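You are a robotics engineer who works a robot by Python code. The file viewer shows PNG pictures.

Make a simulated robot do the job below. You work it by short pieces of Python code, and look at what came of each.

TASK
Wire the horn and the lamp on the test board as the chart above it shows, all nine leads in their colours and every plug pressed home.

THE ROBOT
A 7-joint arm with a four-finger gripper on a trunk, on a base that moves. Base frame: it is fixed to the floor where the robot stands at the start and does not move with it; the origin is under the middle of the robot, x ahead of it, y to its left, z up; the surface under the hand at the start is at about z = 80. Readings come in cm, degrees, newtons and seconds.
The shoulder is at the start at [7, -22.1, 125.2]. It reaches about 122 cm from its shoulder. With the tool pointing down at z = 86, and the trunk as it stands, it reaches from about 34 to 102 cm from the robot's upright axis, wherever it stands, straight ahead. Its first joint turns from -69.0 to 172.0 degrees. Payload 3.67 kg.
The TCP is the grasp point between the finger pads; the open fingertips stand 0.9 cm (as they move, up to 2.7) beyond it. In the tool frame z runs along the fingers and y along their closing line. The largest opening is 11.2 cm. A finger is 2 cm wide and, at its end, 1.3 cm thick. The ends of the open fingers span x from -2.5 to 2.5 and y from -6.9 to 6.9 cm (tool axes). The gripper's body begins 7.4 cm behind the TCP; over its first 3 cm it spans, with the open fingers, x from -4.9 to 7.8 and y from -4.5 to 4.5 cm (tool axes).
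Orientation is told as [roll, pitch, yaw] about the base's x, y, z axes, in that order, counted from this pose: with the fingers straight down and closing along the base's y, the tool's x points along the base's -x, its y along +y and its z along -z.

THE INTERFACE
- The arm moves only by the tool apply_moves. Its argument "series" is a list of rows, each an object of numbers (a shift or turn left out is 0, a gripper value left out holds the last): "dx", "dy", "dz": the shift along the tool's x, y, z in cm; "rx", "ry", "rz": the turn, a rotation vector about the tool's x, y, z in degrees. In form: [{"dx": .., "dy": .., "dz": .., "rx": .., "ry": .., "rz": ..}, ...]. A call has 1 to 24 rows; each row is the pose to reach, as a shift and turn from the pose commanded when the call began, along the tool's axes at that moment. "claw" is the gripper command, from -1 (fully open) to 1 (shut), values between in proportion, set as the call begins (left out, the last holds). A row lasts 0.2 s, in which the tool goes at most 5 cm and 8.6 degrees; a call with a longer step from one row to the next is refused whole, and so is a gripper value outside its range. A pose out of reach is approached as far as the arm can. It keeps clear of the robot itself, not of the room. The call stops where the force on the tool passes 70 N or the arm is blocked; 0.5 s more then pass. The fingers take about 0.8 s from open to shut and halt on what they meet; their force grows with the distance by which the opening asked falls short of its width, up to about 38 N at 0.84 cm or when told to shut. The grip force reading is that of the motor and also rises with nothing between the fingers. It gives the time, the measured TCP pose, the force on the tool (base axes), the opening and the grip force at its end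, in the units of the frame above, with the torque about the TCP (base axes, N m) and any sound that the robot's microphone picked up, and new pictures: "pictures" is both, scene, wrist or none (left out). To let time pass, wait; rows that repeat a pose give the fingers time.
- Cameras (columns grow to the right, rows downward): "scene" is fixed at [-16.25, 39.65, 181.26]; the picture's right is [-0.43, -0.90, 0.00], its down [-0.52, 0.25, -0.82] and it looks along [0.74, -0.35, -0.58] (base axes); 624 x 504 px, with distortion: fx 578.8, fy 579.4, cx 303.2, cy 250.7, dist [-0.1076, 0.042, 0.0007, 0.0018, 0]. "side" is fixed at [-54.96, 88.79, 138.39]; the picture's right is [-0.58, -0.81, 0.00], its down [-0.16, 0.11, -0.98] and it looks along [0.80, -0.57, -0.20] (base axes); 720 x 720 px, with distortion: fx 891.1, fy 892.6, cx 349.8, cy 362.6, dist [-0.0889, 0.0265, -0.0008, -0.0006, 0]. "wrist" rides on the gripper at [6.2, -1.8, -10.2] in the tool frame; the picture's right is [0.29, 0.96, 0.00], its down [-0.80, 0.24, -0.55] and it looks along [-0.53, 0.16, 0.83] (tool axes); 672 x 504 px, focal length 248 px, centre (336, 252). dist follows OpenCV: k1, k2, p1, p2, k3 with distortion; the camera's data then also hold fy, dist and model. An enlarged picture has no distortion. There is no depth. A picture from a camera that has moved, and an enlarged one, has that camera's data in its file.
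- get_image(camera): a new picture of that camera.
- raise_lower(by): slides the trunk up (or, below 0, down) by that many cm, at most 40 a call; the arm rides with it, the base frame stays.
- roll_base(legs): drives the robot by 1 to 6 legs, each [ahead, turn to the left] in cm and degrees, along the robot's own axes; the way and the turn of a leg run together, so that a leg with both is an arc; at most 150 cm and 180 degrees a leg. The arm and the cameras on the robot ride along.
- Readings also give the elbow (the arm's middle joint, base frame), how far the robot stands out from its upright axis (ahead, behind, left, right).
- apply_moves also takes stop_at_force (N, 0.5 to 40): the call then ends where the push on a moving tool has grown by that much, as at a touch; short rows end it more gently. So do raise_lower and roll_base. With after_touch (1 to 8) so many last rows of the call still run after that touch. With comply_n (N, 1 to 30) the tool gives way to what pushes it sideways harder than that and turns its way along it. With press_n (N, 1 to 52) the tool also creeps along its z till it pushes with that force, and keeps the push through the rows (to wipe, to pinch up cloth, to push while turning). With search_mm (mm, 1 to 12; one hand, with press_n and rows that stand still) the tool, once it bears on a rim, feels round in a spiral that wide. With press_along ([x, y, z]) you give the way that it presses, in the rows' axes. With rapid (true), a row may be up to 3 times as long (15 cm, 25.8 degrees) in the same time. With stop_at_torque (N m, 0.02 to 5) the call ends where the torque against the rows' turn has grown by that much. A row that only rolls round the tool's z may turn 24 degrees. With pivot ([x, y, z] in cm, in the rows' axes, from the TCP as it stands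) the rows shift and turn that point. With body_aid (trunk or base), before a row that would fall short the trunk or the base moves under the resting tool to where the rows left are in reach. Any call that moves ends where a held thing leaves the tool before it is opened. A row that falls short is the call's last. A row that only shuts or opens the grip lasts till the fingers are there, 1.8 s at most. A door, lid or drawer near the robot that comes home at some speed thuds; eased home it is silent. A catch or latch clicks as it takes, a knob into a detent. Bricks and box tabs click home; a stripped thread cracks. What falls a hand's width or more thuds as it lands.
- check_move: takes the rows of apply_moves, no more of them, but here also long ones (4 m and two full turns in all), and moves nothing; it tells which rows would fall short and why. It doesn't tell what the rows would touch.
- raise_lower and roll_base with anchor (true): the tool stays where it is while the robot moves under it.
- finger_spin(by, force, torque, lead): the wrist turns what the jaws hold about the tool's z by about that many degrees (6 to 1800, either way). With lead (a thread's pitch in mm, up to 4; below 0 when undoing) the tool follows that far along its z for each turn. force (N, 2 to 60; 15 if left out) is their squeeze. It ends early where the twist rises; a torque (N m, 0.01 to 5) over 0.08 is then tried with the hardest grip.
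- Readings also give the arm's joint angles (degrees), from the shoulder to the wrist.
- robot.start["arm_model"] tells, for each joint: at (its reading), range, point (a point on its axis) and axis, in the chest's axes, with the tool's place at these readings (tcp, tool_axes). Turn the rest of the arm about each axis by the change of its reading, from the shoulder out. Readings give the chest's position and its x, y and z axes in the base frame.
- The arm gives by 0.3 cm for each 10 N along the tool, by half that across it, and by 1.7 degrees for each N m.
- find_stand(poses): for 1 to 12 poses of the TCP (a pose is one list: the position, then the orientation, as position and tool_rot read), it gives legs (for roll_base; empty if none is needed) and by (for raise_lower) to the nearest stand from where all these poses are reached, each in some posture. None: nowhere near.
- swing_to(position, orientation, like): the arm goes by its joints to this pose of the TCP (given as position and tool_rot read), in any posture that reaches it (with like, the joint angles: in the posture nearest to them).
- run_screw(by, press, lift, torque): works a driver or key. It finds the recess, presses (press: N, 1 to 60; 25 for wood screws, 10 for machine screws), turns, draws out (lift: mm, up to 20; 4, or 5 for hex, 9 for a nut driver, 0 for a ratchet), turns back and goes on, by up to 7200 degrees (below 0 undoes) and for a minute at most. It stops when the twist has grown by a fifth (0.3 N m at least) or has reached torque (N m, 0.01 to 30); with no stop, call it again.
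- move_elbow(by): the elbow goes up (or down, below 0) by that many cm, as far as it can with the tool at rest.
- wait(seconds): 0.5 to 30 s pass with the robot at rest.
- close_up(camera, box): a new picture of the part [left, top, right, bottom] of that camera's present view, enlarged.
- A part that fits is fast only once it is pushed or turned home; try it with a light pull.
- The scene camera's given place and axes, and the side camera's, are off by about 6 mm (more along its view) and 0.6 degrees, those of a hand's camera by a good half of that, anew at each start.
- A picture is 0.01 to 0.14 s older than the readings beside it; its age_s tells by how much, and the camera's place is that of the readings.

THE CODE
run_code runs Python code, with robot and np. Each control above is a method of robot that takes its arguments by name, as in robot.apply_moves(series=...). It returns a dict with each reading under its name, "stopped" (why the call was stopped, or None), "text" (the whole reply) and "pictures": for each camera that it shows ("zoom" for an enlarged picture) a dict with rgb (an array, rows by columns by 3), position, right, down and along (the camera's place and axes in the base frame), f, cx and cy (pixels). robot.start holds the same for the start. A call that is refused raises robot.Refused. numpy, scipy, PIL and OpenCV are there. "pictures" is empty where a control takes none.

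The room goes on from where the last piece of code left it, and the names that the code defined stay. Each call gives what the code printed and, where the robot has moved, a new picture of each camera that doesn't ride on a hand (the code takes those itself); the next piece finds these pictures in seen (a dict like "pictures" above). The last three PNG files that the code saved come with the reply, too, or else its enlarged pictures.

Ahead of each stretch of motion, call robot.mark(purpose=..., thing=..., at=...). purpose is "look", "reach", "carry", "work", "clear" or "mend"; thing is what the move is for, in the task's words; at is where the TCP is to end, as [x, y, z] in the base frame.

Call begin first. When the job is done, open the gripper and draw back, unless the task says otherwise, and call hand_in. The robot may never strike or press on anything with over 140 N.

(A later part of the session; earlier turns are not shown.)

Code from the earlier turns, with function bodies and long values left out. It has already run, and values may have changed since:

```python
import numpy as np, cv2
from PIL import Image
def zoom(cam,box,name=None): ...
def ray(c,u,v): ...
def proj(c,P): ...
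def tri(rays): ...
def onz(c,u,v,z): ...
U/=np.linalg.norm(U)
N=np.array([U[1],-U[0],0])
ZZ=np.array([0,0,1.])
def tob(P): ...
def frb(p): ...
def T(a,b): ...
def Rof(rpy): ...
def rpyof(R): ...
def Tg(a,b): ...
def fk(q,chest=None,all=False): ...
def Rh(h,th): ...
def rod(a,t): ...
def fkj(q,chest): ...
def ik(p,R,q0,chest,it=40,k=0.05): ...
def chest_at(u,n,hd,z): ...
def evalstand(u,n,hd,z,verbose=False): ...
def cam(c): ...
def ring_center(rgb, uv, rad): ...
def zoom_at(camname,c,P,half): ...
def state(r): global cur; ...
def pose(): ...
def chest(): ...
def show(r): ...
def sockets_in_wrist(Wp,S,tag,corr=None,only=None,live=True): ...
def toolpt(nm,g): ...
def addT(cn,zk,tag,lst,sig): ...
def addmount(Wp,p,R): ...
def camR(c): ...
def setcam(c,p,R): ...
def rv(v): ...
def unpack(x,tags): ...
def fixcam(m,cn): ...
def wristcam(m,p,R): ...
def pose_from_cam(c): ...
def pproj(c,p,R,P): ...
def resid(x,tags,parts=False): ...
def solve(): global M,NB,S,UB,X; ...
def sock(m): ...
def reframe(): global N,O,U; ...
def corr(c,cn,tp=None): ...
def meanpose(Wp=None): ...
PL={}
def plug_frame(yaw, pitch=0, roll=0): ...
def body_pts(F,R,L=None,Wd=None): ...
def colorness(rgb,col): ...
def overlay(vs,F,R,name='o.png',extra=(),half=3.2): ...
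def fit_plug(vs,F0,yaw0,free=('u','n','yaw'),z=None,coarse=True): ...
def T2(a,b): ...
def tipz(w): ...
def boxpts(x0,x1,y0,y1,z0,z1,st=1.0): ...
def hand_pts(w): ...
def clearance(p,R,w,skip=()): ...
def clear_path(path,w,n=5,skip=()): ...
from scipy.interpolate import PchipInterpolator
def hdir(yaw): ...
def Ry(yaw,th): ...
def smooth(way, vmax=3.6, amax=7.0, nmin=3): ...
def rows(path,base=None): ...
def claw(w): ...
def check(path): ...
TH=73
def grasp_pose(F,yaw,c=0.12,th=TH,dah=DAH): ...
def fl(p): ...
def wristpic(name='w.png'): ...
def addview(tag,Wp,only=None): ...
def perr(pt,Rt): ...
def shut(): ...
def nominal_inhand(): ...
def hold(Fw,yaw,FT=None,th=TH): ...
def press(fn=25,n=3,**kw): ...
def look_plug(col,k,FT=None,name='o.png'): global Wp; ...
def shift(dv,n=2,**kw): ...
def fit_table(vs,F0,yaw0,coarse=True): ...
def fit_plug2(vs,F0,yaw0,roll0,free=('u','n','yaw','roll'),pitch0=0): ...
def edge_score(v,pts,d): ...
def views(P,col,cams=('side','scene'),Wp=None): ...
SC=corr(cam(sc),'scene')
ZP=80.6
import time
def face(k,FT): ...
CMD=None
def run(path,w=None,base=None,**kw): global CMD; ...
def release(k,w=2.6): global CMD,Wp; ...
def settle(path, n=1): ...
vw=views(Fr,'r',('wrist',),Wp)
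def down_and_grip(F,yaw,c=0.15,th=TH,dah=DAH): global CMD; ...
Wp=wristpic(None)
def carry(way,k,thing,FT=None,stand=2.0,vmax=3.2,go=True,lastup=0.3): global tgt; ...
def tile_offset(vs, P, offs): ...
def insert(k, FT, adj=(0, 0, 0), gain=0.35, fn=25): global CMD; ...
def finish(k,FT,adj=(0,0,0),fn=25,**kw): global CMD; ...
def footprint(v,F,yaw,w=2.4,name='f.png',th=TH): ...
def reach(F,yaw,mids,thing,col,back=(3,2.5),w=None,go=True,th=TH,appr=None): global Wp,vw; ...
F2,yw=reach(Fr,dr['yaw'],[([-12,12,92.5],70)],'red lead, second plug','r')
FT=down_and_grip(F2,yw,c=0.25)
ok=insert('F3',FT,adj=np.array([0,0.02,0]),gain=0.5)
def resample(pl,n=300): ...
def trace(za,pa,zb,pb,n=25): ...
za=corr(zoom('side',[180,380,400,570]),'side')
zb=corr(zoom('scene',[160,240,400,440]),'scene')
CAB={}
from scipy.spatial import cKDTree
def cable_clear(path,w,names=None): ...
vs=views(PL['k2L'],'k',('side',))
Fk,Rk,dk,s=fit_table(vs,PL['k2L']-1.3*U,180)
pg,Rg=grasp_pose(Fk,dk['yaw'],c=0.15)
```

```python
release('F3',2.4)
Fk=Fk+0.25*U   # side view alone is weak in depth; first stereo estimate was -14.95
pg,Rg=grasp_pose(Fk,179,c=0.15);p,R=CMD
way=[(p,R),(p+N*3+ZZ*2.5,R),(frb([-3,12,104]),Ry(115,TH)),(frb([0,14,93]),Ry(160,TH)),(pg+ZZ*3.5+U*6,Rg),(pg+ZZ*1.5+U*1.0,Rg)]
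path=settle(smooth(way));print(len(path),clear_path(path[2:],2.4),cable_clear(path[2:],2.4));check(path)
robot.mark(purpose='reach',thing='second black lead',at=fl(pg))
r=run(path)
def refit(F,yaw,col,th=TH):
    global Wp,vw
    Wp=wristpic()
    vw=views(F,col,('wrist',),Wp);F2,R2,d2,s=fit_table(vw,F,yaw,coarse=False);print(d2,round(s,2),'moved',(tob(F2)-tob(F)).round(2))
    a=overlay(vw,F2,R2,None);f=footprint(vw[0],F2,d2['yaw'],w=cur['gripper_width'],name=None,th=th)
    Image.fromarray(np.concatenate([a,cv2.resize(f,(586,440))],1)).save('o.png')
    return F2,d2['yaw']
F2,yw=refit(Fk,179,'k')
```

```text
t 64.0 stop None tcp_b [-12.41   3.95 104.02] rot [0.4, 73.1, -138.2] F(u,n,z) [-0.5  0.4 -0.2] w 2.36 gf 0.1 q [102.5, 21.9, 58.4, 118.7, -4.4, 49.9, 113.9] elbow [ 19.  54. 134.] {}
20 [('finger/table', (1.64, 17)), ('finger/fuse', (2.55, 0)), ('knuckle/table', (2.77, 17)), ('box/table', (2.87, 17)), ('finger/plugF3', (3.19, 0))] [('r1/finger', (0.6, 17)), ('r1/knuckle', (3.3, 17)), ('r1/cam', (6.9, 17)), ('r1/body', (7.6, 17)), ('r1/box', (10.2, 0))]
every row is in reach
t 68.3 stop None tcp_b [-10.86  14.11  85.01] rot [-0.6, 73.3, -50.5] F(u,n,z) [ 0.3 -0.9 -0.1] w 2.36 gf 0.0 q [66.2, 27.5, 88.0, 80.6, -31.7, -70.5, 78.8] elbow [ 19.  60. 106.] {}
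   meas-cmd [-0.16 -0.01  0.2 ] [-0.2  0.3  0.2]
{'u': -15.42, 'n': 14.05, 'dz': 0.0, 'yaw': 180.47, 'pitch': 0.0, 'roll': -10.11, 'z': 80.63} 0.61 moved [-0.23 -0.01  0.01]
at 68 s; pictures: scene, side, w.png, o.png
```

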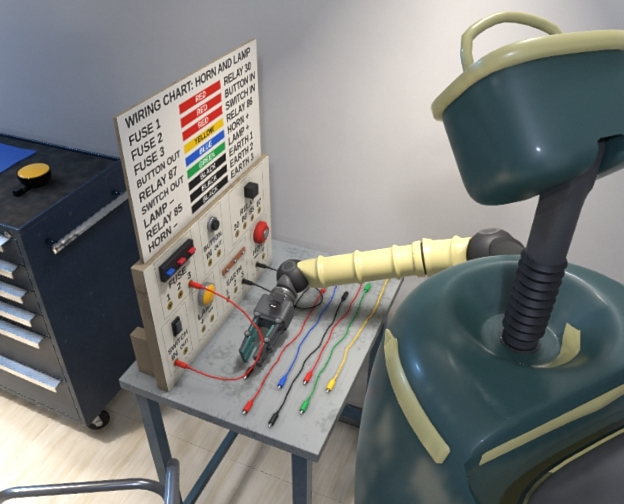

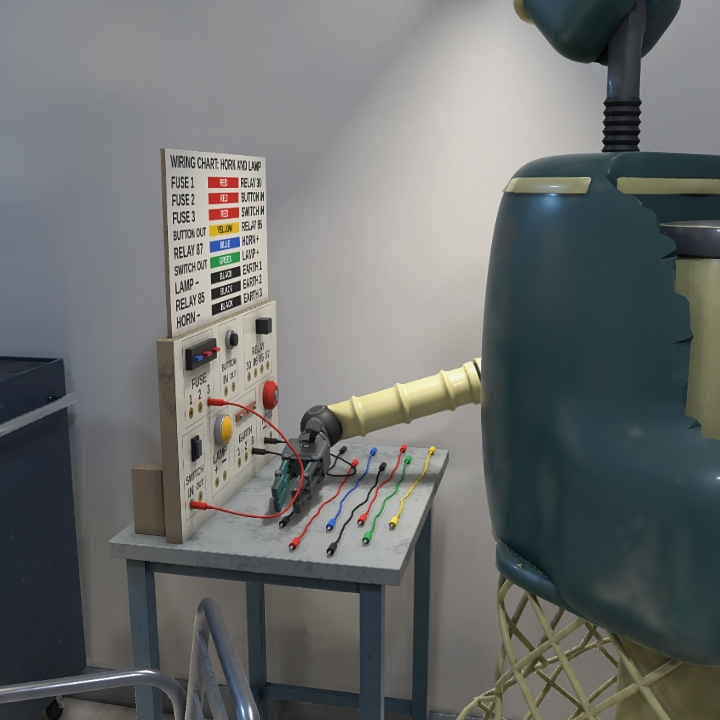

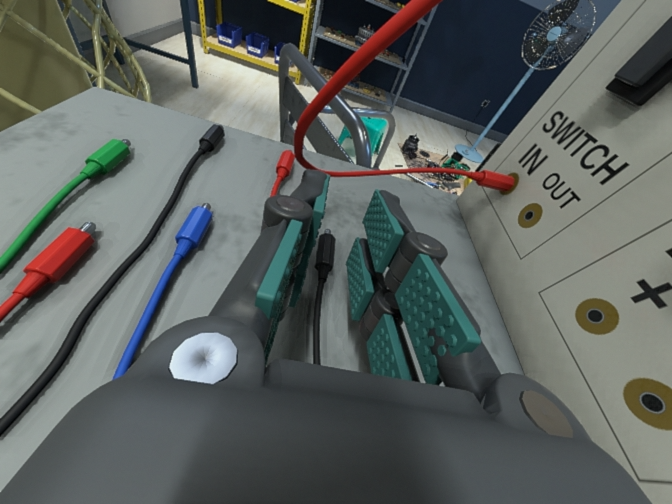

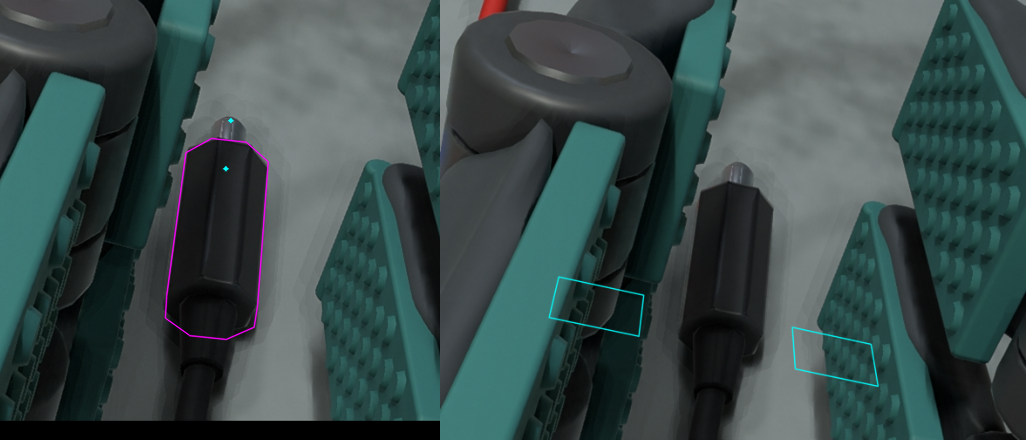

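```python
FT=down_and_grip(F2,yw,c=0.15)
if 1.0<cur['gripper_width']<1.5:
    wy=[([-13.3,12.8,82.8],172),([-8.5,8.5,85.6],132)]
    print(cable_clear(carry(wy,'L-','',FT,go=False),1.2))
    carry(wy,'L-','black lead to LAMP -',FT)
    vs=look_plug('k','L-',FT)
```

```text
t 69.3 stop None tcp_b [-12.1   14.11  83.46] rot [-0.5, 73.2, -48.9] F(u,n,z) [-0.1  0.1 -0.5] w 2.36 gf 0.1 q [65.1, 26.0, 88.0, 79.2, -32.7, -71.4, 78.0] elbow [ 18.  59. 104.] {}
   meas-cmd [-0.18  0.09  0.15] [-0.2  0.2  0.2]
t 69.8 stop None tcp_b [-12.    14.    83.52] rot [-0.4, 73.2, -48.8] F(u,n,z) [ 0.2 -0.1  0. ] w 1.28 gf 37.8 q [65.1, 26.0, 88.0, 79.2, -32.7, -71.4, 77.9] elbow [ 18.  59. 104.] {}
in hand [-1.77  0.    4.11] nominal [-1.54  0.    4.13]
19 [('finger/lamp', (1.96, 16)), ('finger/board', (2.2, 16)), ('finger/table', (3.12, 0)), ('knuckle/lamp', (4.04, 16)), ('knuckle/table', (4.25, 0))]
every row is in reach
[('r1/body', (0.8, 18)), ('r1/finger', (1.1, 0)), ('r1/knuckle', (1.6, 15)), ('r1/cam', (1.6, 18)), ('r1/neck', (3.5, 18))]
19 [('finger/lamp', (1.96, 16)), ('finger/board', (2.2, 16)), ('finger/table', (3.12, 0)), ('knuckle/lamp', (4.04, 16)), ('knuckle/table', (4.25, 0))]
t 73.9 stop None tcp_b [-6.06  5.39 88.41] rot [-0.7, 72.8, -139.4] F(u,n,z) [-0.1  0.   0.2] w 1.28 gf 37.9 q [76.7, 31.1, 69.6, 109.9, -18.6, 41.4, 102.5] elbow [ 22.  61. 113.] {}
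   meas-cmd [-0.06 -0.02  0.03] [-0.  -0.2  0.2]
face [-0.12  1.96 -0.  ]
at 74 s; pictures: scene, side, o.png
```

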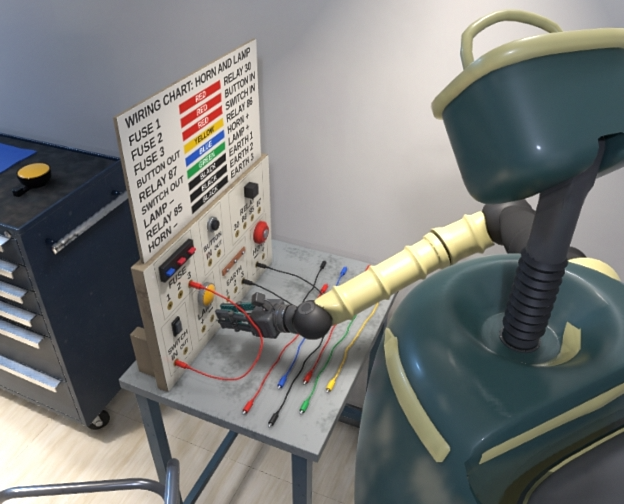

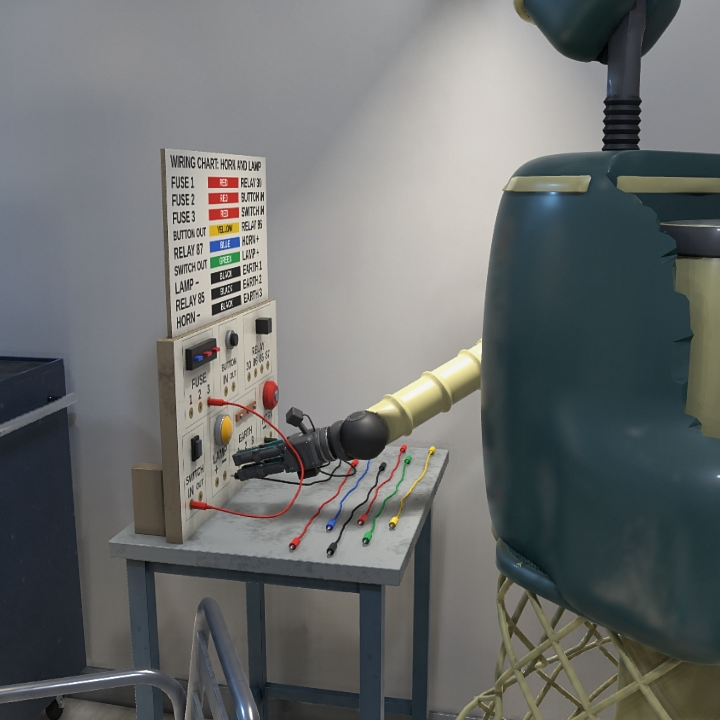

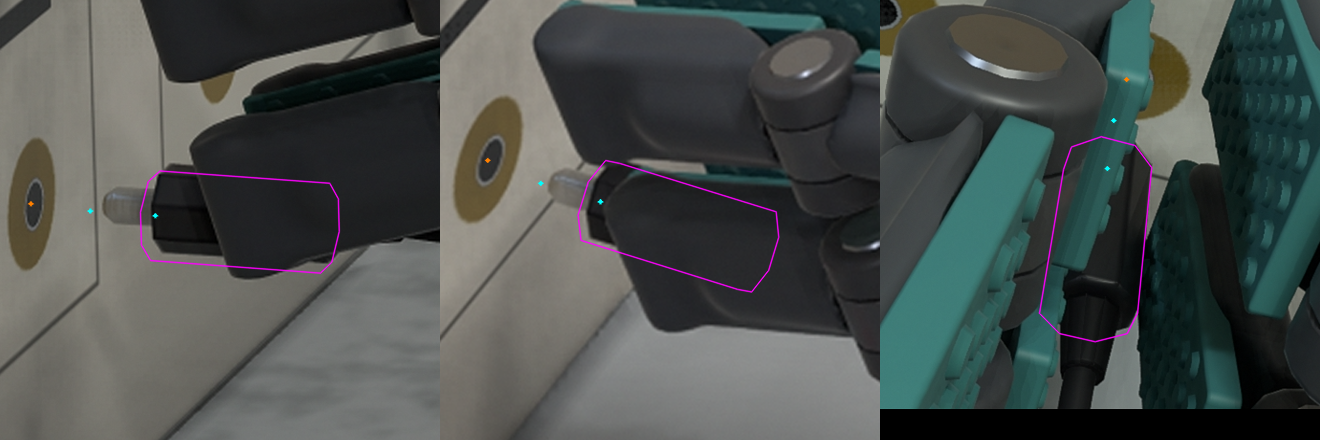

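```python
o=tile_offset(vs,S['L-']+N,[(9,-7),(5,-1)]);print(o.round(2))
ok=insert('L-',FT,adj=o,gain=0.5);print(ok)
vs=look_plug('k','L-',FT)
Pg=onz(SC,322,264,ZP);print(tob(Pg))
vr=views(Pg,'k',('scene',));Fk,Rk,dk,s=fit_table(vr,Pg+1.3*hdir(10),10);print(dk,s);overlay(vr,Fk,Rk,'o2.png');
Image.fromarray(zoom('scene',[230,230,400,370])['rgb']).save('z1.png')
```

```text
[-0.09  0.16  0.15]
t 76.0 stop stopped in row 7: the force on the tool changed by as much as was asked; the commanded pose now lies on the row's line, as far along as the tool got tcp_b [-5.91  3.76 88.27] rot [-0.7, 72.7, -139.4] F(u,n,z) [ 1.1  0.4 -1.3] w 1.28 gf 38.2 q [76.8, 29.8, 69.9, 107.7, -18.1, 40.5, 102.7] elbow [ 21.  60. 113.] {}
   meas-cmd [-0.06  0.14  0.05] [-0.  -0.3  0.2]
face [-0.01  0.53  0.02]
t 77.0 stop None tcp_b [-5.91  3.23 88.17] rot [-1.7, 72.5, -140.4] F(u,n,z) [-0.9 13.7 -1.7] w 1.28 gf 37.8 q [76.9, 29.2, 70.0, 106.9, -17.4, 40.0, 102.8] elbow [ 21.  59. 113.] {}
['mean force: [-7.21, -6.11, -1.39]', 'heard: snap']
face [-0.02  0.   -0.09]
t 77.9 stop None tcp_b [-5.91  3.25 88.14] rot [-1.5, 73.1, -140.3] F(u,n,z) [-1.2 -3.7 -2.6] w 1.28 gf 38.3 q [76.5, 29.5, 70.3, 107.1, -18.5, 40.1, 103.0] elbow [ 21.  60. 113.] {}
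{'mean force': [3.12, 2.75, -3.36]}
pull -4.2 face [-0.01  0.   -0.08]
True
face [ 0.   -0.19 -0.25]
[31.25806588 14.09711417 80.6       ]
{'u': 31.94, 'n': 14.48, 'dz': 0.0, 'yaw': 4.14, 'pitch': 0.0, 'roll': 14.31, 'z': 80.64} 0.625490545307818
at 78 s; pictures: scene, side, o.png, o2.png, z1.png
```

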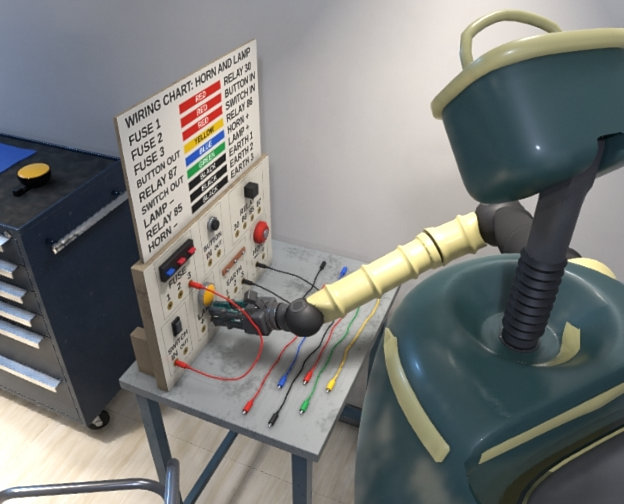

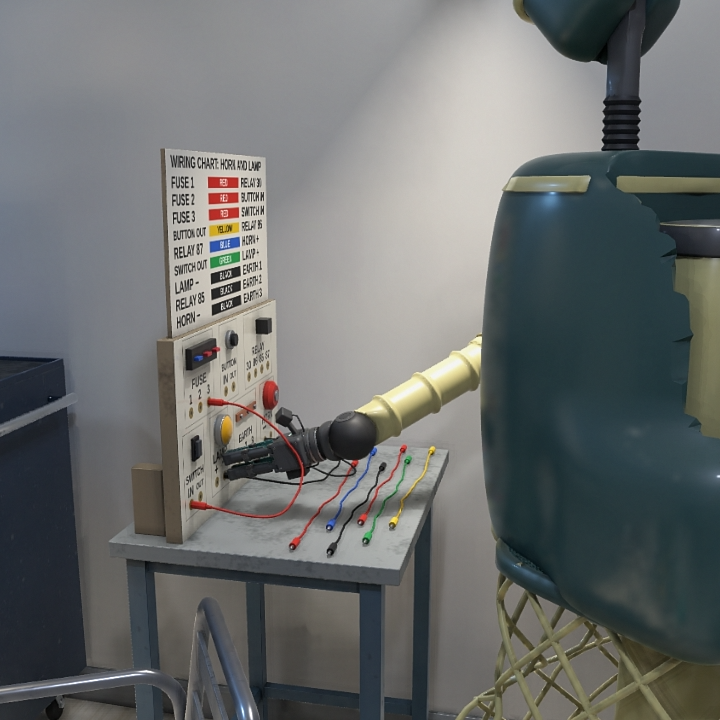

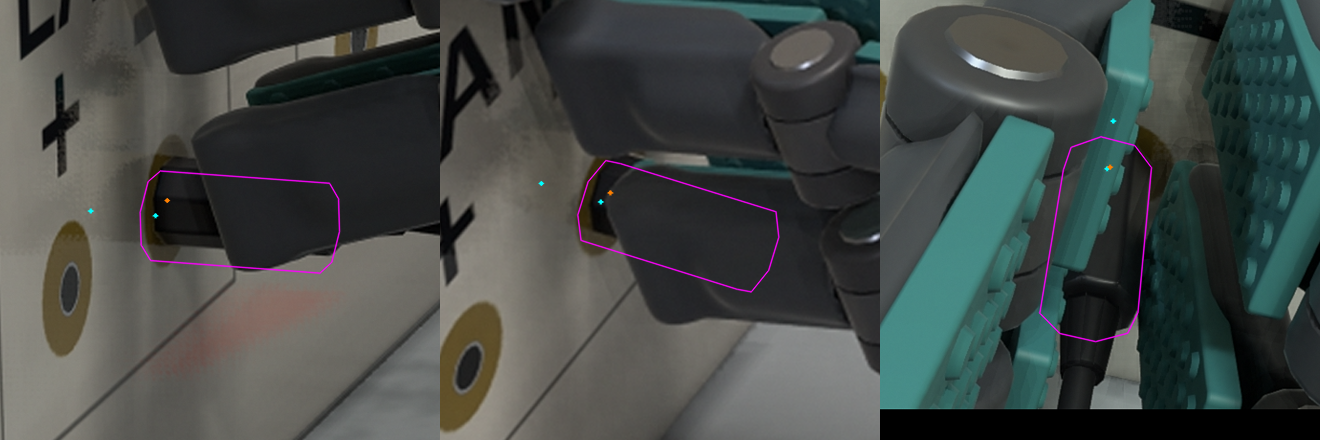

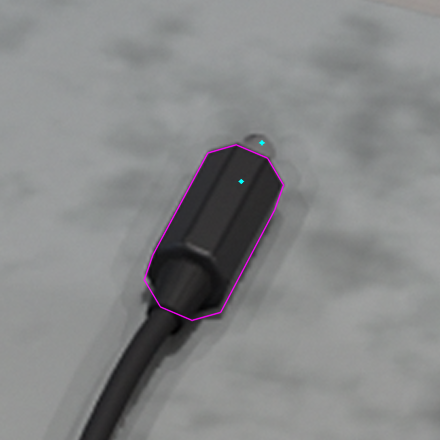

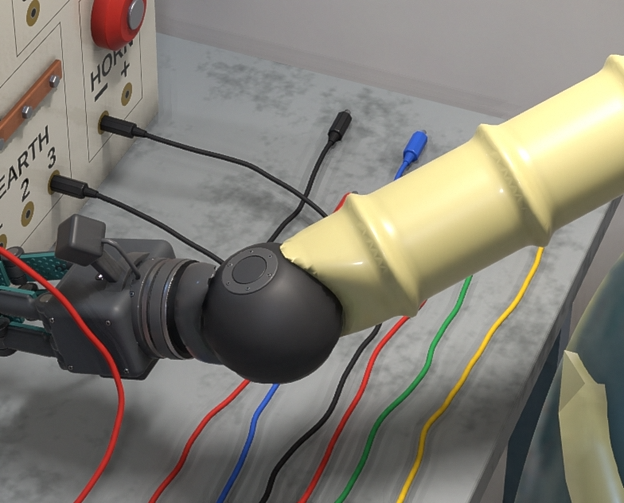

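```python
release('L-',2.4)
mids=[([10,12,94],60)]
path=reach(Fk,dk['yaw'],mids,'','k',go=False);print(cable_clear(path,2.4))
F2,yw=reach(Fk,dk['yaw'],mids,'second black lead, second plug','k')
```

```text
t 78.6 stop None tcp_b [-5.93  3.45 88.34] rot [-1.7, 73.0, -140.4] F(u,n,z) [0. 0. 0.] w 2.37 gf 0.0 q [76.5, 29.6, 70.3, 107.3, -18.5, 40.2, 103.0] elbow [ 22.  60. 113.] {}
20 [('finger/table', (1.74, 17)), ('finger/lamp', (2.09, 0)), ('knuckle/table', (2.87, 17)), ('box/table', (2.97, 17)), ('finger/plugL-', (3.22, 0))]
every row is in reach
[('r1/body', (0.7, 0)), ('r1/knuckle', (1.4, 1)), ('r1/cam', (1.6, 0)), ('r1/neck', (2.9, 0)), ('r1/box', (3.7, 1))]
20 [('finger/table', (1.74, 17)), ('finger/lamp', (2.09, 0)), ('knuckle/table', (2.87, 17)), ('box/table', (2.97, 17)), ('finger/plugL-', (3.22, 0))]
t 82.9 stop None tcp_b [28.46 14.75 85.04] rot [0.0, 73.0, 135.5] F(u,n,z) [ 0.7 -1.   0. ] w 2.37 gf 0.0 q [70.8, 28.1, 79.6, 85.8, 5.6, 99.2, 114.4] elbow [ 20.  59. 109.] {}
   meas-cmd [0.01 0.02 0.13] [ 0.  0. -0.]
{'u': 32.05, 'n': 14.34, 'dz': 0.0, 'yaw': 0.01, 'pitch': 0.0, 'roll': 18.05, 'z': 80.65} 0.29 moved [ 0.11 -0.14  0.  ]
at 83 s; pictures: scene, side, w.png, o.png
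```

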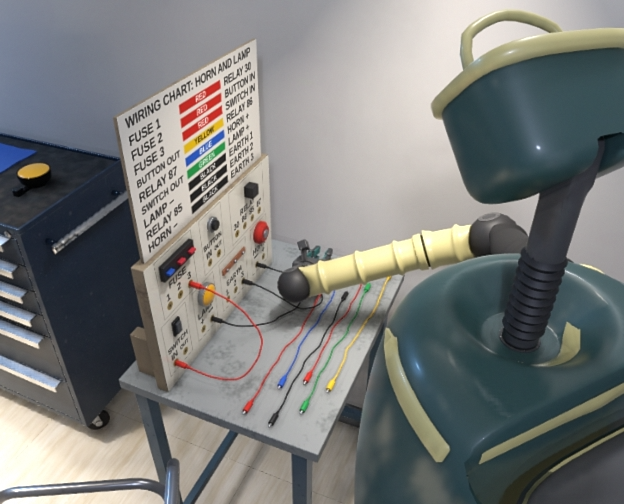

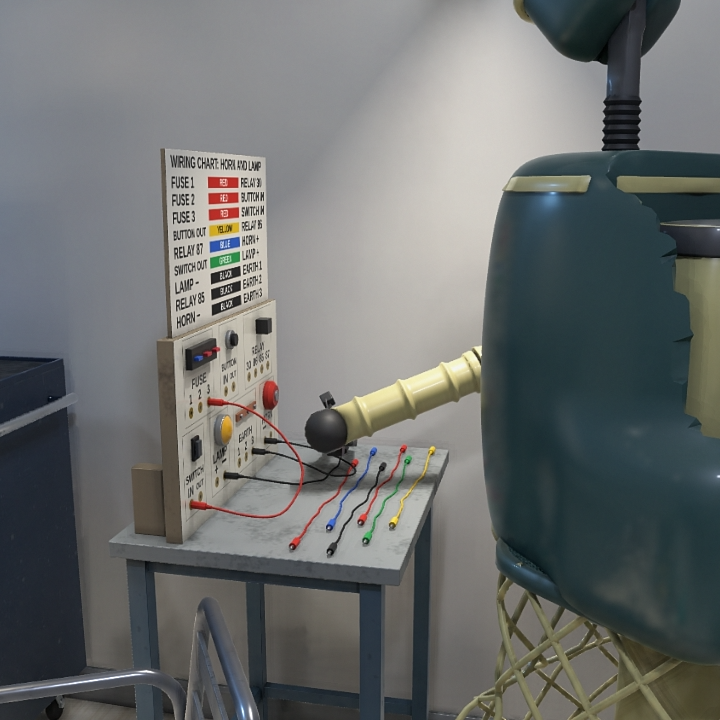

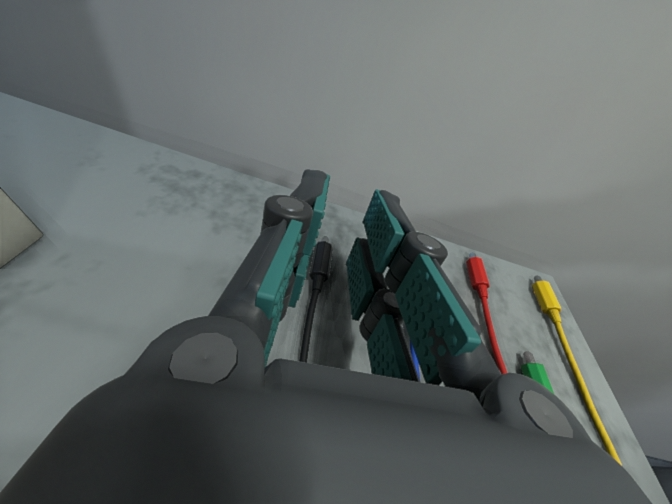

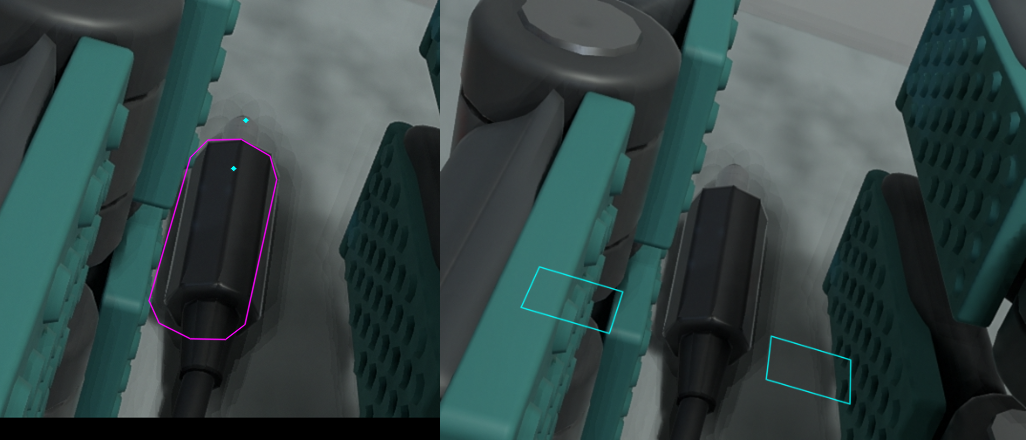

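```python
Fm=F2*0.6+Fk*0.4-0.05*U
FT=down_and_grip(Fm,3.5,c=0.12)
if 1.0<cur['gripper_width']<1.5:
    wy=[([30,16,83.5],10),([22,23,87],28),([10,21,89],68),([2.8,11,87.5],87)]
    pth=carry(wy,'E1','',FT,go=False);print(cable_clear(pth,1.2))
```

```text
t 83.8 stop None tcp_b [28.43 14.62 83.43] rot [-0.2, 72.9, 134.9] F(u,n,z) [ 0.4 -0.  -0.5] w 2.37 gf 0.1 q [69.9, 27.3, 79.4, 84.1, 5.4, 98.8, 115.3] elbow [ 19.  59. 108.] {}
   meas-cmd [-0.03  0.01  0.15] [ 0.3 -0.1 -0. ]
t 84.6 stop None tcp_b [28.44 14.62 83.39] rot [-0.2, 72.9, 134.9] F(u,n,z) [0.8 0.3 0.4] w 1.28 gf 38.0 q [69.9, 27.3, 79.4, 84.1, 5.4, 98.7, 115.3] elbow [ 19.  59. 108.] {}
in hand [-1.59  0.    4.17] nominal [-1.54  0.    4.13]
21 [('finger/board', (2.31, 18)), ('finger/bar', (4.1, 18)), ('finger/table', (4.19, 0)), ('knuckle/table', (5.32, 0)), ('box/table', (5.4, 0))]
every row is in reach
[('r1/body', (8.7, 18)), ('r1/cam', (9.1, 20)), ('r1/knuckle', (9.5, 17)), ('r1/neck', (10.6, 20)), ('r1/finger', (11.4, 16))]
at 85 s; pictures: scene, side
```

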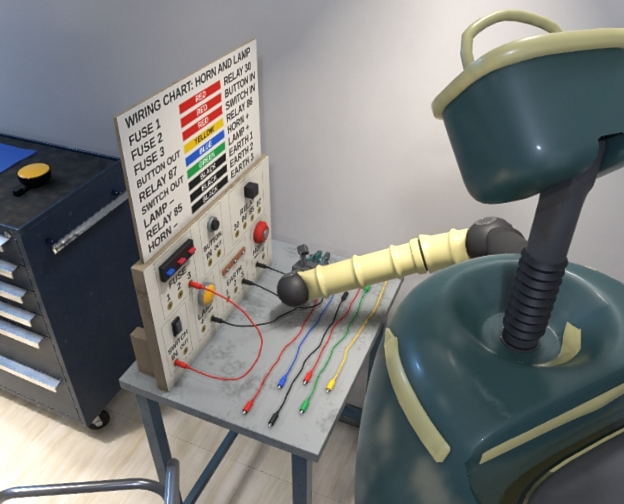

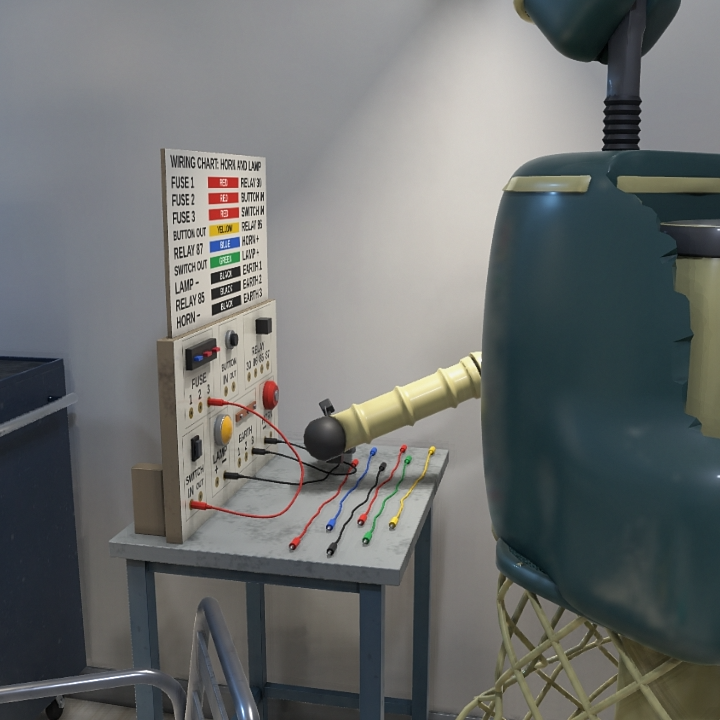

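```python
carry(wy,'E1','black lead to EARTH 1',FT)
vs=look_plug('k','E1',FT)
Image.fromarray(zoom('side',[200,400,440,570])['rgb']).save('z1.png')
```

```text
21 [('finger/board', (2.31, 18)), ('finger/bar', (4.1, 18)), ('finger/table', (4.19, 0)), ('knuckle/table', (5.32, 0)), ('box/table', (5.4, 0))]
t 89.3 stop None tcp_b [ 1.81  5.3  88.38] rot [0.7, 73.1, -137.9] F(u,n,z) [ 0.4 -0.7 -0.6] w 1.28 gf 38.2 q [79.8, 35.0, 67.2, 105.6, -23.7, 33.5, 109.1] elbow [ 24.  64. 116.] {}
   meas-cmd [-0.2  -0.22  0.16] [ 0.   0.1 -0.2]
face [-0.22  1.87  0.14]
at 89 s; pictures: scene, side, o.png, z1.png
```

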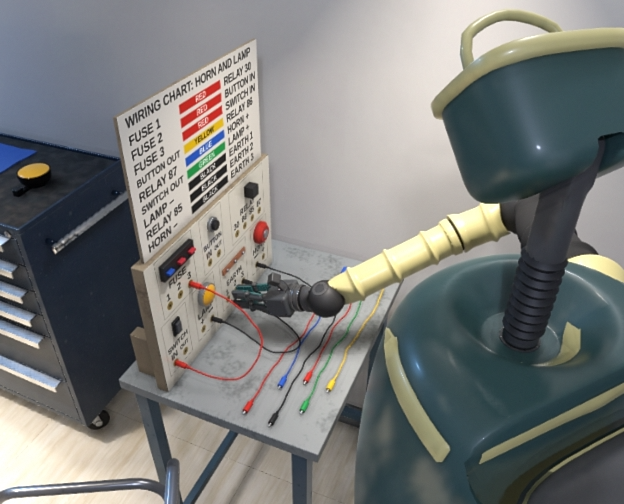

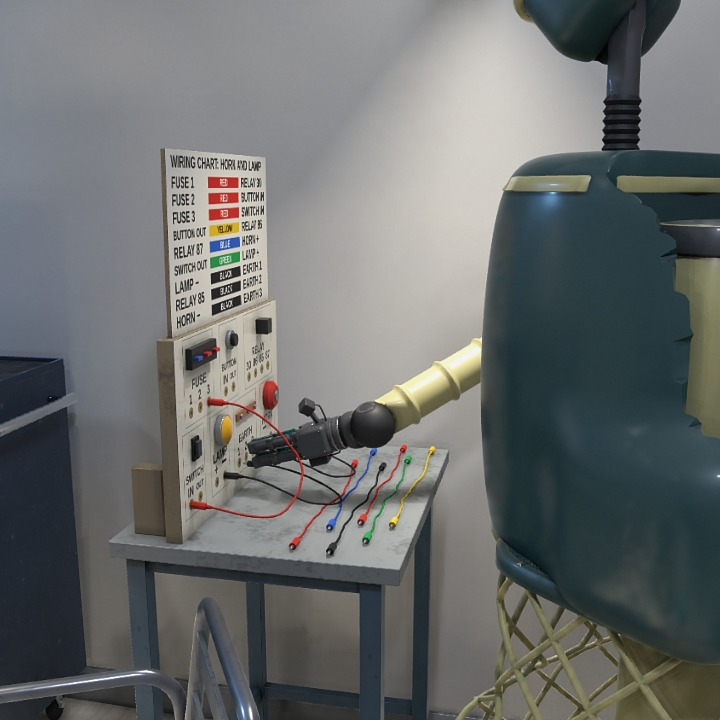

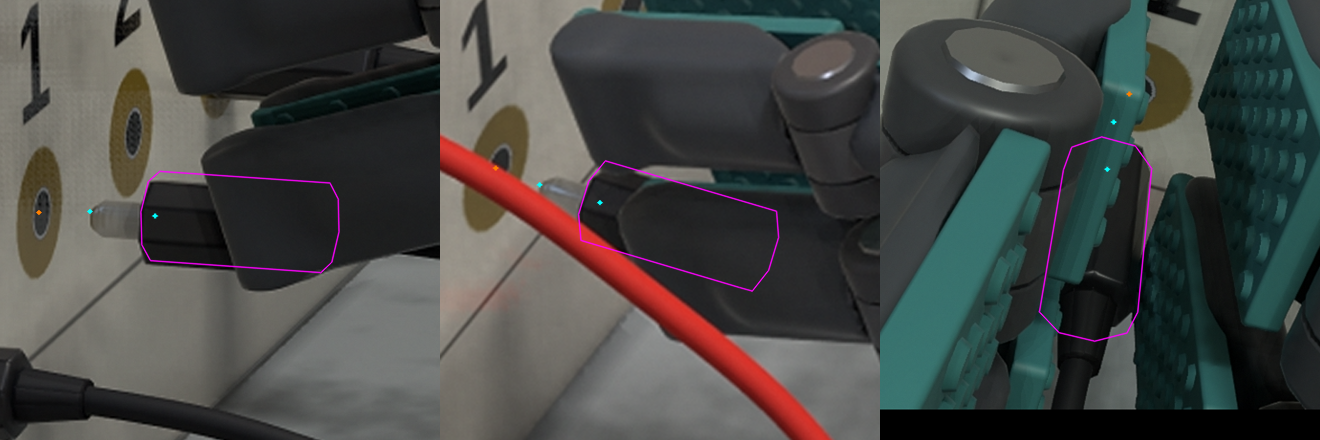

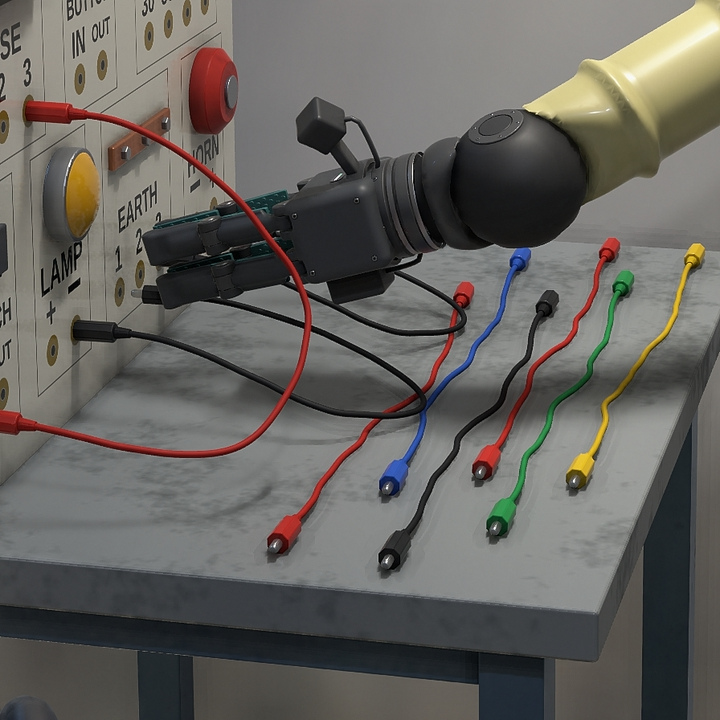

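```python
o=tile_offset(vs,S['E1']+N,[(-3,7),(-2,5)]);print(o.round(2))
ok=insert('E1',FT,adj=o,gain=0.6);print(ok)
vs=look_plug('k','E1',FT)
def measure(key,yaw,cams=('side','scene'),P=None,name=None):
    P=PL[key] if P is None else P
    v=views(P,key[0],cams);F,R,d,s=fit_table(v,P+1.3*hdir(yaw),yaw);print(key,d,round(s,2));im=overlay(v,F,R,name);return F,d['yaw'],im
FgL,ygL,a=measure('gL',180);FgR,ygR,b=measure('gR',0,('side',))
Image.fromarray(np.concatenate([a,b],1)).save('o2.png')
```

```text
[ 0.   -0.05 -0.11]
t 90.8 stop None tcp_b [ 2.06  4.18 88.33] rot [0.2, 72.8, -138.3] F(u,n,z) [-2.   3.5 -0.6] w 1.28 gf 37.6 q [80.0, 34.0, 67.3, 103.8, -22.9, 32.3, 109.2] elbow [ 23.  63. 116.] {}
   meas-cmd [-0.09  0.18  0.08] [ 0.1 -0.2 -0.1]
face [ 0.04  0.62 -0.01]
t 91.6 stop None tcp_b [ 2.09  3.63 88.28] rot [0.3, 72.4, -138.4] F(u,n,z) [-1.  13.9  0.4] w 1.28 gf 38.0 q [80.3, 33.2, 67.2, 103.0, -22.1, 32.2, 109.1] elbow [ 23.  62. 116.] {}
['mean force: [-7.53, -6.01, 1.12]', 'heard: snap']
face [ 0.08  0.09 -0.09]
t 92.8 stop None tcp_b [ 2.09  3.67 88.23] rot [0.4, 73.2, -138.1] F(u,n,z) [-1.3 -6.7 -1.6] w 1.28 gf 37.9 q [79.4, 33.6, 68.0, 103.2, -23.8, 32.2, 109.5] elbow [ 23.  63. 115.] {}
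{'mean force': [3.96, 4.42, -2.39]}
pull -5.9 face [ 0.08  0.09 -0.09]
True
face [0.   0.16 0.06]
gL {'u': -19.48, 'n': 29.81, 'dz': 0.0, 'yaw': 180.51, 'pitch': 0.0, 'roll': -2.31, 'z': 80.61} 0.37
gR {'u': 27.54, 'n': 29.5, 'dz': 0.0, 'yaw': 1.08, 'pitch': 0.0, 'roll': -3.11, 'z': 80.61} 0.41
at 93 s; pictures: scene, side, o.png, o2.png
```

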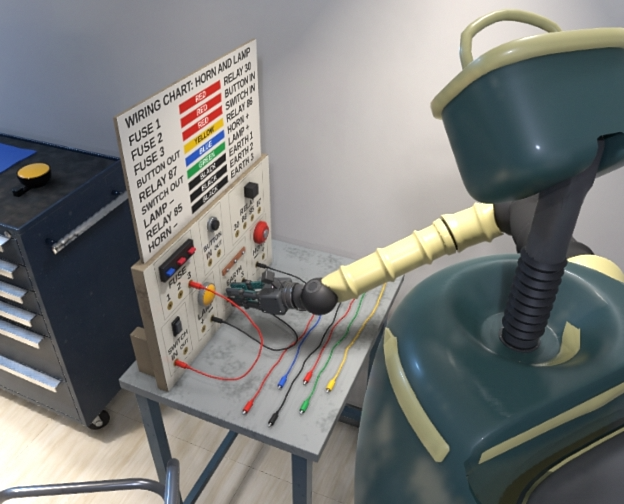

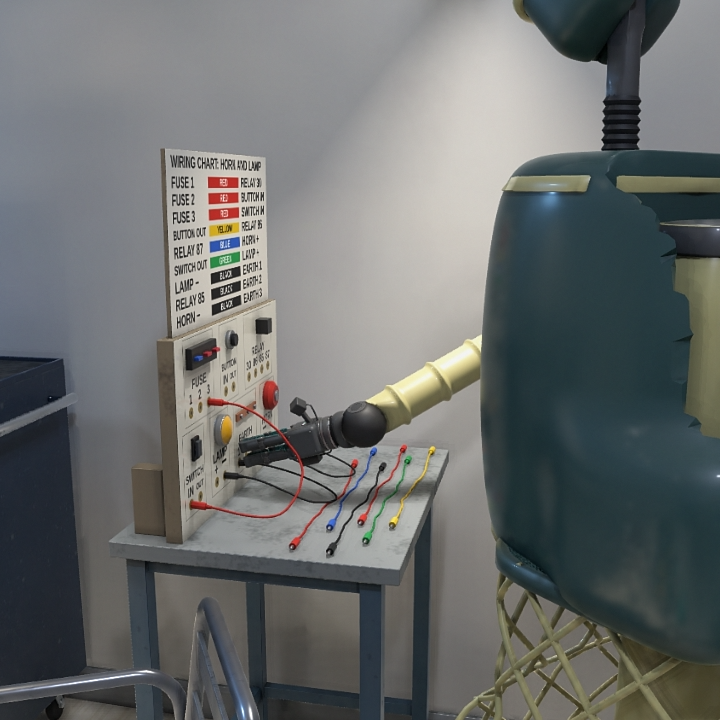

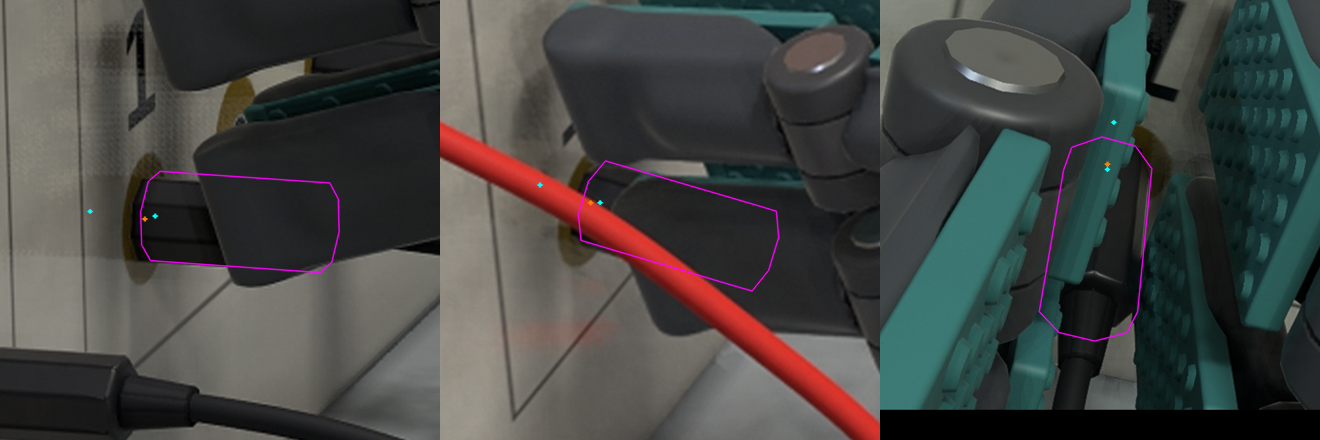

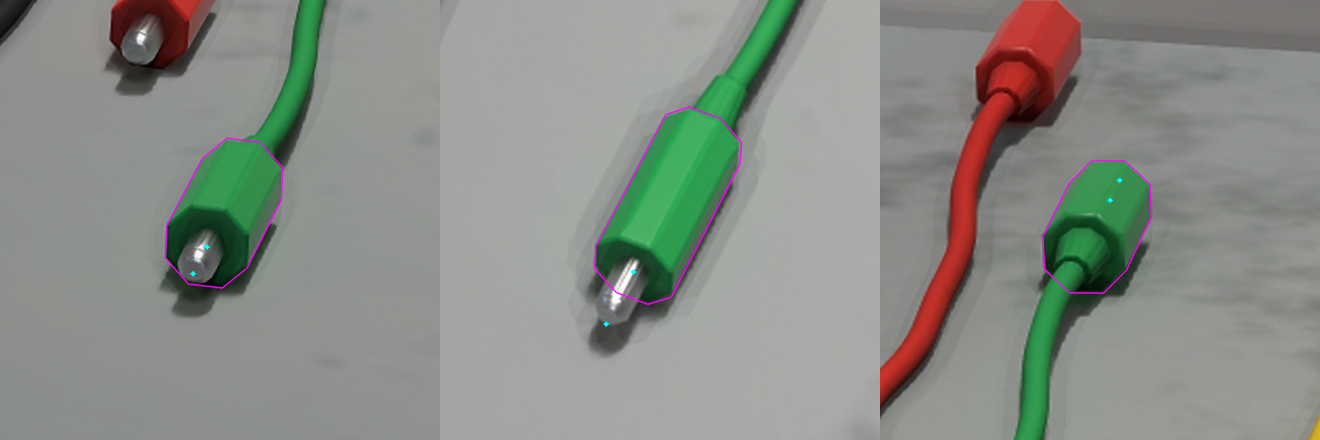

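```python
def finish(k,FT,adj=(0,0,0),fn=25,**kw):
    global CMD
    CMD=None
    r=press(fn,**kw);f=face(k,FT)+adj;print('face',f.round(2));snap='snap' in r['text']
    if not snap:
        r=press(fn+5);f=face(k,FT)+adj;print('face',f.round(2));snap='snap' in r['text']
    if not snap: print('NO SNAP');return False
    fnow=np.dot(r['contact_force'],N)
    r=shift(N*(fnow+5.3)/22,n=2,hold=2);pull=np.dot(r['mean force'],N);print('pull',round(pull,1),'face',(face(k,FT)+adj).round(2))
    return pull<-1.5
from scipy.linalg import solve as lsolve
class Rod:
    # board frame (u,n,z); node 0 = face of plug A, last = face of plug B
    def __init__(s,A,B,Lg=10,mp=25,mu=0.7,nc=34,h=1.19):
        s.n=nc+7;s.h=h;s.mu=mu
        t=np.linspace(0,1,s.n)[:,None];s.x=np.array(A)*(1-t)+np.array(B)*t;s.x[4:-4,2]=80.2;s.x[4:-4,1]+=0.45*np.sin(np.linspace(0,6*np.pi,s.n-8))
        s.m=np.full(s.n,h);s.m[:3]+=mp/3;s.m[-3:]+=mp/3
        s.z0=np.full(s.n,80.2);s.z0[:3]=80.6;s.z0[-3:]=80.6
        kb=np.full(s.n-2,Lg**3/h**3);kb[:2]*=50;kb[-2:]*=50
        D=np.zeros((s.n-2,s.n))
        for i in range(s.n-2): D[i,i:i+3]=(1,-2,1)
        s.K=np.kron(D.T@(kb[:,None]*D),np.eye(3));s.ks=3e4;s.kc=1500.;s.fix={}
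    def clamp(s,end,F,yaw):
        d=np.array([np.cos(np.radians(yaw)),-np.sin(np.radians(yaw)),0])
        for j in range(3): s.fix[j if end==0 else s.n-1-j]=np.array(F)-d*s.h*j
    def step(s,it=25,extra=None):
        x0=s.x.copy();x=s.x.copy();n=s.n;idx=np.arange(n)
        for i in range(it):
            H=s.K.copy();g=(s.K@x.ravel()).reshape(n,3);g[:,2]+=s.m
            e=np.diff(x,axis=0);l=np.linalg.norm(e,axis=1);t=e/l[:,None];T=s.ks*(l-s.h)
            g[:-1]-=T[:,None]*t;g[1:]+=T[:,None]*t
            tt=t[:,:,None]*t[:,None,:];B=s.ks*tt+(np.clip(T,0,300)/l)[:,None,None]*(np.eye(3)-tt)
            H4=H.reshape(n,3,n,3);a=idx[:-1]
            H4[a,:,a,:]+=B;H4[a+1,:,a+1,:]+=B;H4[a,:,a+1,:]-=B;H4[a+1,:,a,:]-=B
            dg=np.full((n,3),0.15)
            on=(x[:,0]>-28.3)&(x[:,1]<37.5)&(x[:,0]<37.5)
            pen=np.maximum(s.z0-x[:,2],0)*on;lam=s.kc*pen;g[:,2]-=lam;dg[:,2]+=s.kc*((s.z0-x[:,2]>-0.003)&on)
            pb=np.maximum(0.3-x[:,1],0)*(abs(x[:,0])<26.5);g[:,1]-=s.kc*pb;dg[:,1]+=s.kc*(pb>0)
            s.lam=np.minimum(lam,60) if not hasattr(s,'lam') else 0.6*s.lam+0.4*np.minimum(lam,60)
            d=(x-x0)[:,:2];wf=s.mu*s.lam/np.sqrt((d**2).sum(1)+0.01**2);g[:,:2]+=wf[:,None]*d;dg[:,:2]+=wf[:,None]
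            for j,P in s.fix.items(): g[j]+=1e6*(x[j]-P);dg[j]+=1e6
            H[np.arange(3*n),np.arange(3*n)]+=dg.ravel()
            dx=-np.linalg.solve(H,g.ravel()).reshape(n,3);mx=abs(dx).max()
            dx*=min(1,0.5/max(mx,1e-9));x+=dx;x[:,2]=np.where(on,np.maximum(x[:,2],s.z0-0.03),x[:,2])
            if mx<0.004 and i>3: break
        s.x=x
    def move(s,end,way,ds=0.8):
        W=np.array([list(b)+[y] for b,y in way],float);seg=np.maximum(np.linalg.norm(np.diff(W[:,:3],axis=0),axis=1),abs(np.diff(W[:,3]))/6)+1e-6
        ss=np.r_[0,np.cumsum(seg)];f=PchipInterpolator(ss,W)
        for t in np.linspace(0,ss[-1],int(ss[-1]/ds)+2)[1:]:
            y=f(t);s.clamp(end,y[:3],y[3]);s.step()
        for i in range(3): s.step()
    def plug(s,end):
        a,b=(s.x[0],s.x[2]) if end==0 else (s.x[-1],s.x[-3]);d=a-b
        return a.round(1),round(float(np.degrees(np.arctan2(-d[1],d[0]))%360)),round(float(np.degrees(np.arcsin(d[2]/np.linalg.norm(d)))))
def sb(k,n=0): return tob(S[k])+[0,n,0]
def sim_r1(**kw):
    r=Rod([-15.44,3.34,80.6],[31.5,3.3,80.6],**kw);r.step()
    r.move(0,[([-15.44,3.34,80.6],180),([-16.4,4.5,83],168),([-25,9,89],155),([-32,15,101],130)]);a=r.plug(1)
    r.move(0,[([-32,15,101],130),([-26,9,91],105),(sb('SI',4),90),(sb('SI'),90)]);b=r.plug(1)
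    r.move(1,[(b[0],b[1]),([2.4,10.9,84.5],50),([-7,9,96],72),(sb('F3',4),90),(sb('F3'),90)])
    err=cKDTree(resample(r.x,300)).query(tob(CAB['r1']))[0].mean()
    return a,b,round(err,2),r
def sim_k1(**kw):
    r=Rod([-21.2,7.5,80.6],[25.7,7.15,80.6],**kw);r.step()
    r.move(1,[([25.7,7.15,80.6],0),([24.9,7.6,83.6],8),([20.5,7,86.3],50),(sb('H-',4),86),(sb('H-'),90)]);return r.plug(0)
t0=time.time()
for Lg in(8,10,12):
    a,b,e,r_=sim_r1(Lg=Lg,mp=15);print(Lg,a,b,e,sim_k1(Lg=Lg,mp=15),round(time.time()-t0,1))
print('seen: r1R (2.9,10.7) 46 ; k1L (-20.1,7.65) 164')
```

```text
8 (array([ 4. ,  8.5, 80.6]), 22, 0) (array([ 3.8,  8.1, 80.6]), 34, 1) 2.64 (array([-22.1,   7.8,  80.6]), 187, 1) 1.8
10 (array([ 4.1,  9.4, 80.6]), 25, 0) (array([ 3.4,  8.5, 80.7]), 54, 2) 0.42 (array([-22.4,   7.4,  80.6]), 179, 2) 3.2
12 (array([ 4.4, 10.5, 80.6]), 27, -3) (array([ 3.7,  9.6, 80.7]), 59, 2) 1.26 (array([-21.4,   7.2,  80.7]), 166, 2) 4.9
seen: r1R (2.9,10.7) 46 ; k1L (-20.1,7.65) 164
at 93 s; pictures: none, as the robot has not moved
```

```python
for kw in [dict(Lg=10.3,mp=15,h=1.165),dict(Lg=10.3,mp=8,h=1.165),dict(Lg=10.3,mp=25,h=1.165),dict(Lg=10.3,mp=15,h=1.165,mu=0.4),dict(Lg=10.3,mp=15,h=1.165,mu=1.0)]:
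    a,b,e,r_=sim_r1(**kw);print(kw,a,b,e,sim_k1(**kw))
```

```text
{'Lg': 10.3, 'mp': 15, 'h': 1.165} (array([ 3.1,  9.9, 80.6]), 25, 0) (array([ 2.3,  8.9, 80.7]), 58, 2) 0.32 (array([-21.4,   7.2,  80.7]), 175, 2)
{'Lg': 10.3, 'mp': 8, 'h': 1.165} (array([ 2.6, 10.1, 80.6]), 26, 0) (array([ 1.9,  9.1, 80.7]), 57, 3) 0.32 (array([-21.4,   7.2,  80.7]), 175, 3)
{'Lg': 10.3, 'mp': 25, 'h': 1.165} (array([ 3.6,  9.6, 80.6]), 24, -1) (array([ 2.8,  8.6, 80.6]), 57, 1) 0.32 (array([-21.3,   7.3,  80.6]), 175, 1)
{'Lg': 10.3, 'mp': 15, 'h': 1.165, 'mu': 0.4} (array([ 2.5, 10.6, 80.6]), 26, 0) (array([ 1.9,  9.6, 80.7]), 62, 2) 0.32 (array([-20.2,   7.2,  80.7]), 165, 2)
{'Lg': 10.3, 'mp': 15, 'h': 1.165, 'mu': 1.0} (array([ 3.6,  9.5, 80.6]), 24, -2) (array([ 3.2,  8.8, 80.7]), 44, 2) 0.32 (array([-21.3,   7.7,  80.7]), 186, 2)
at 93 s; pictures: none, as the robot has not moved
```

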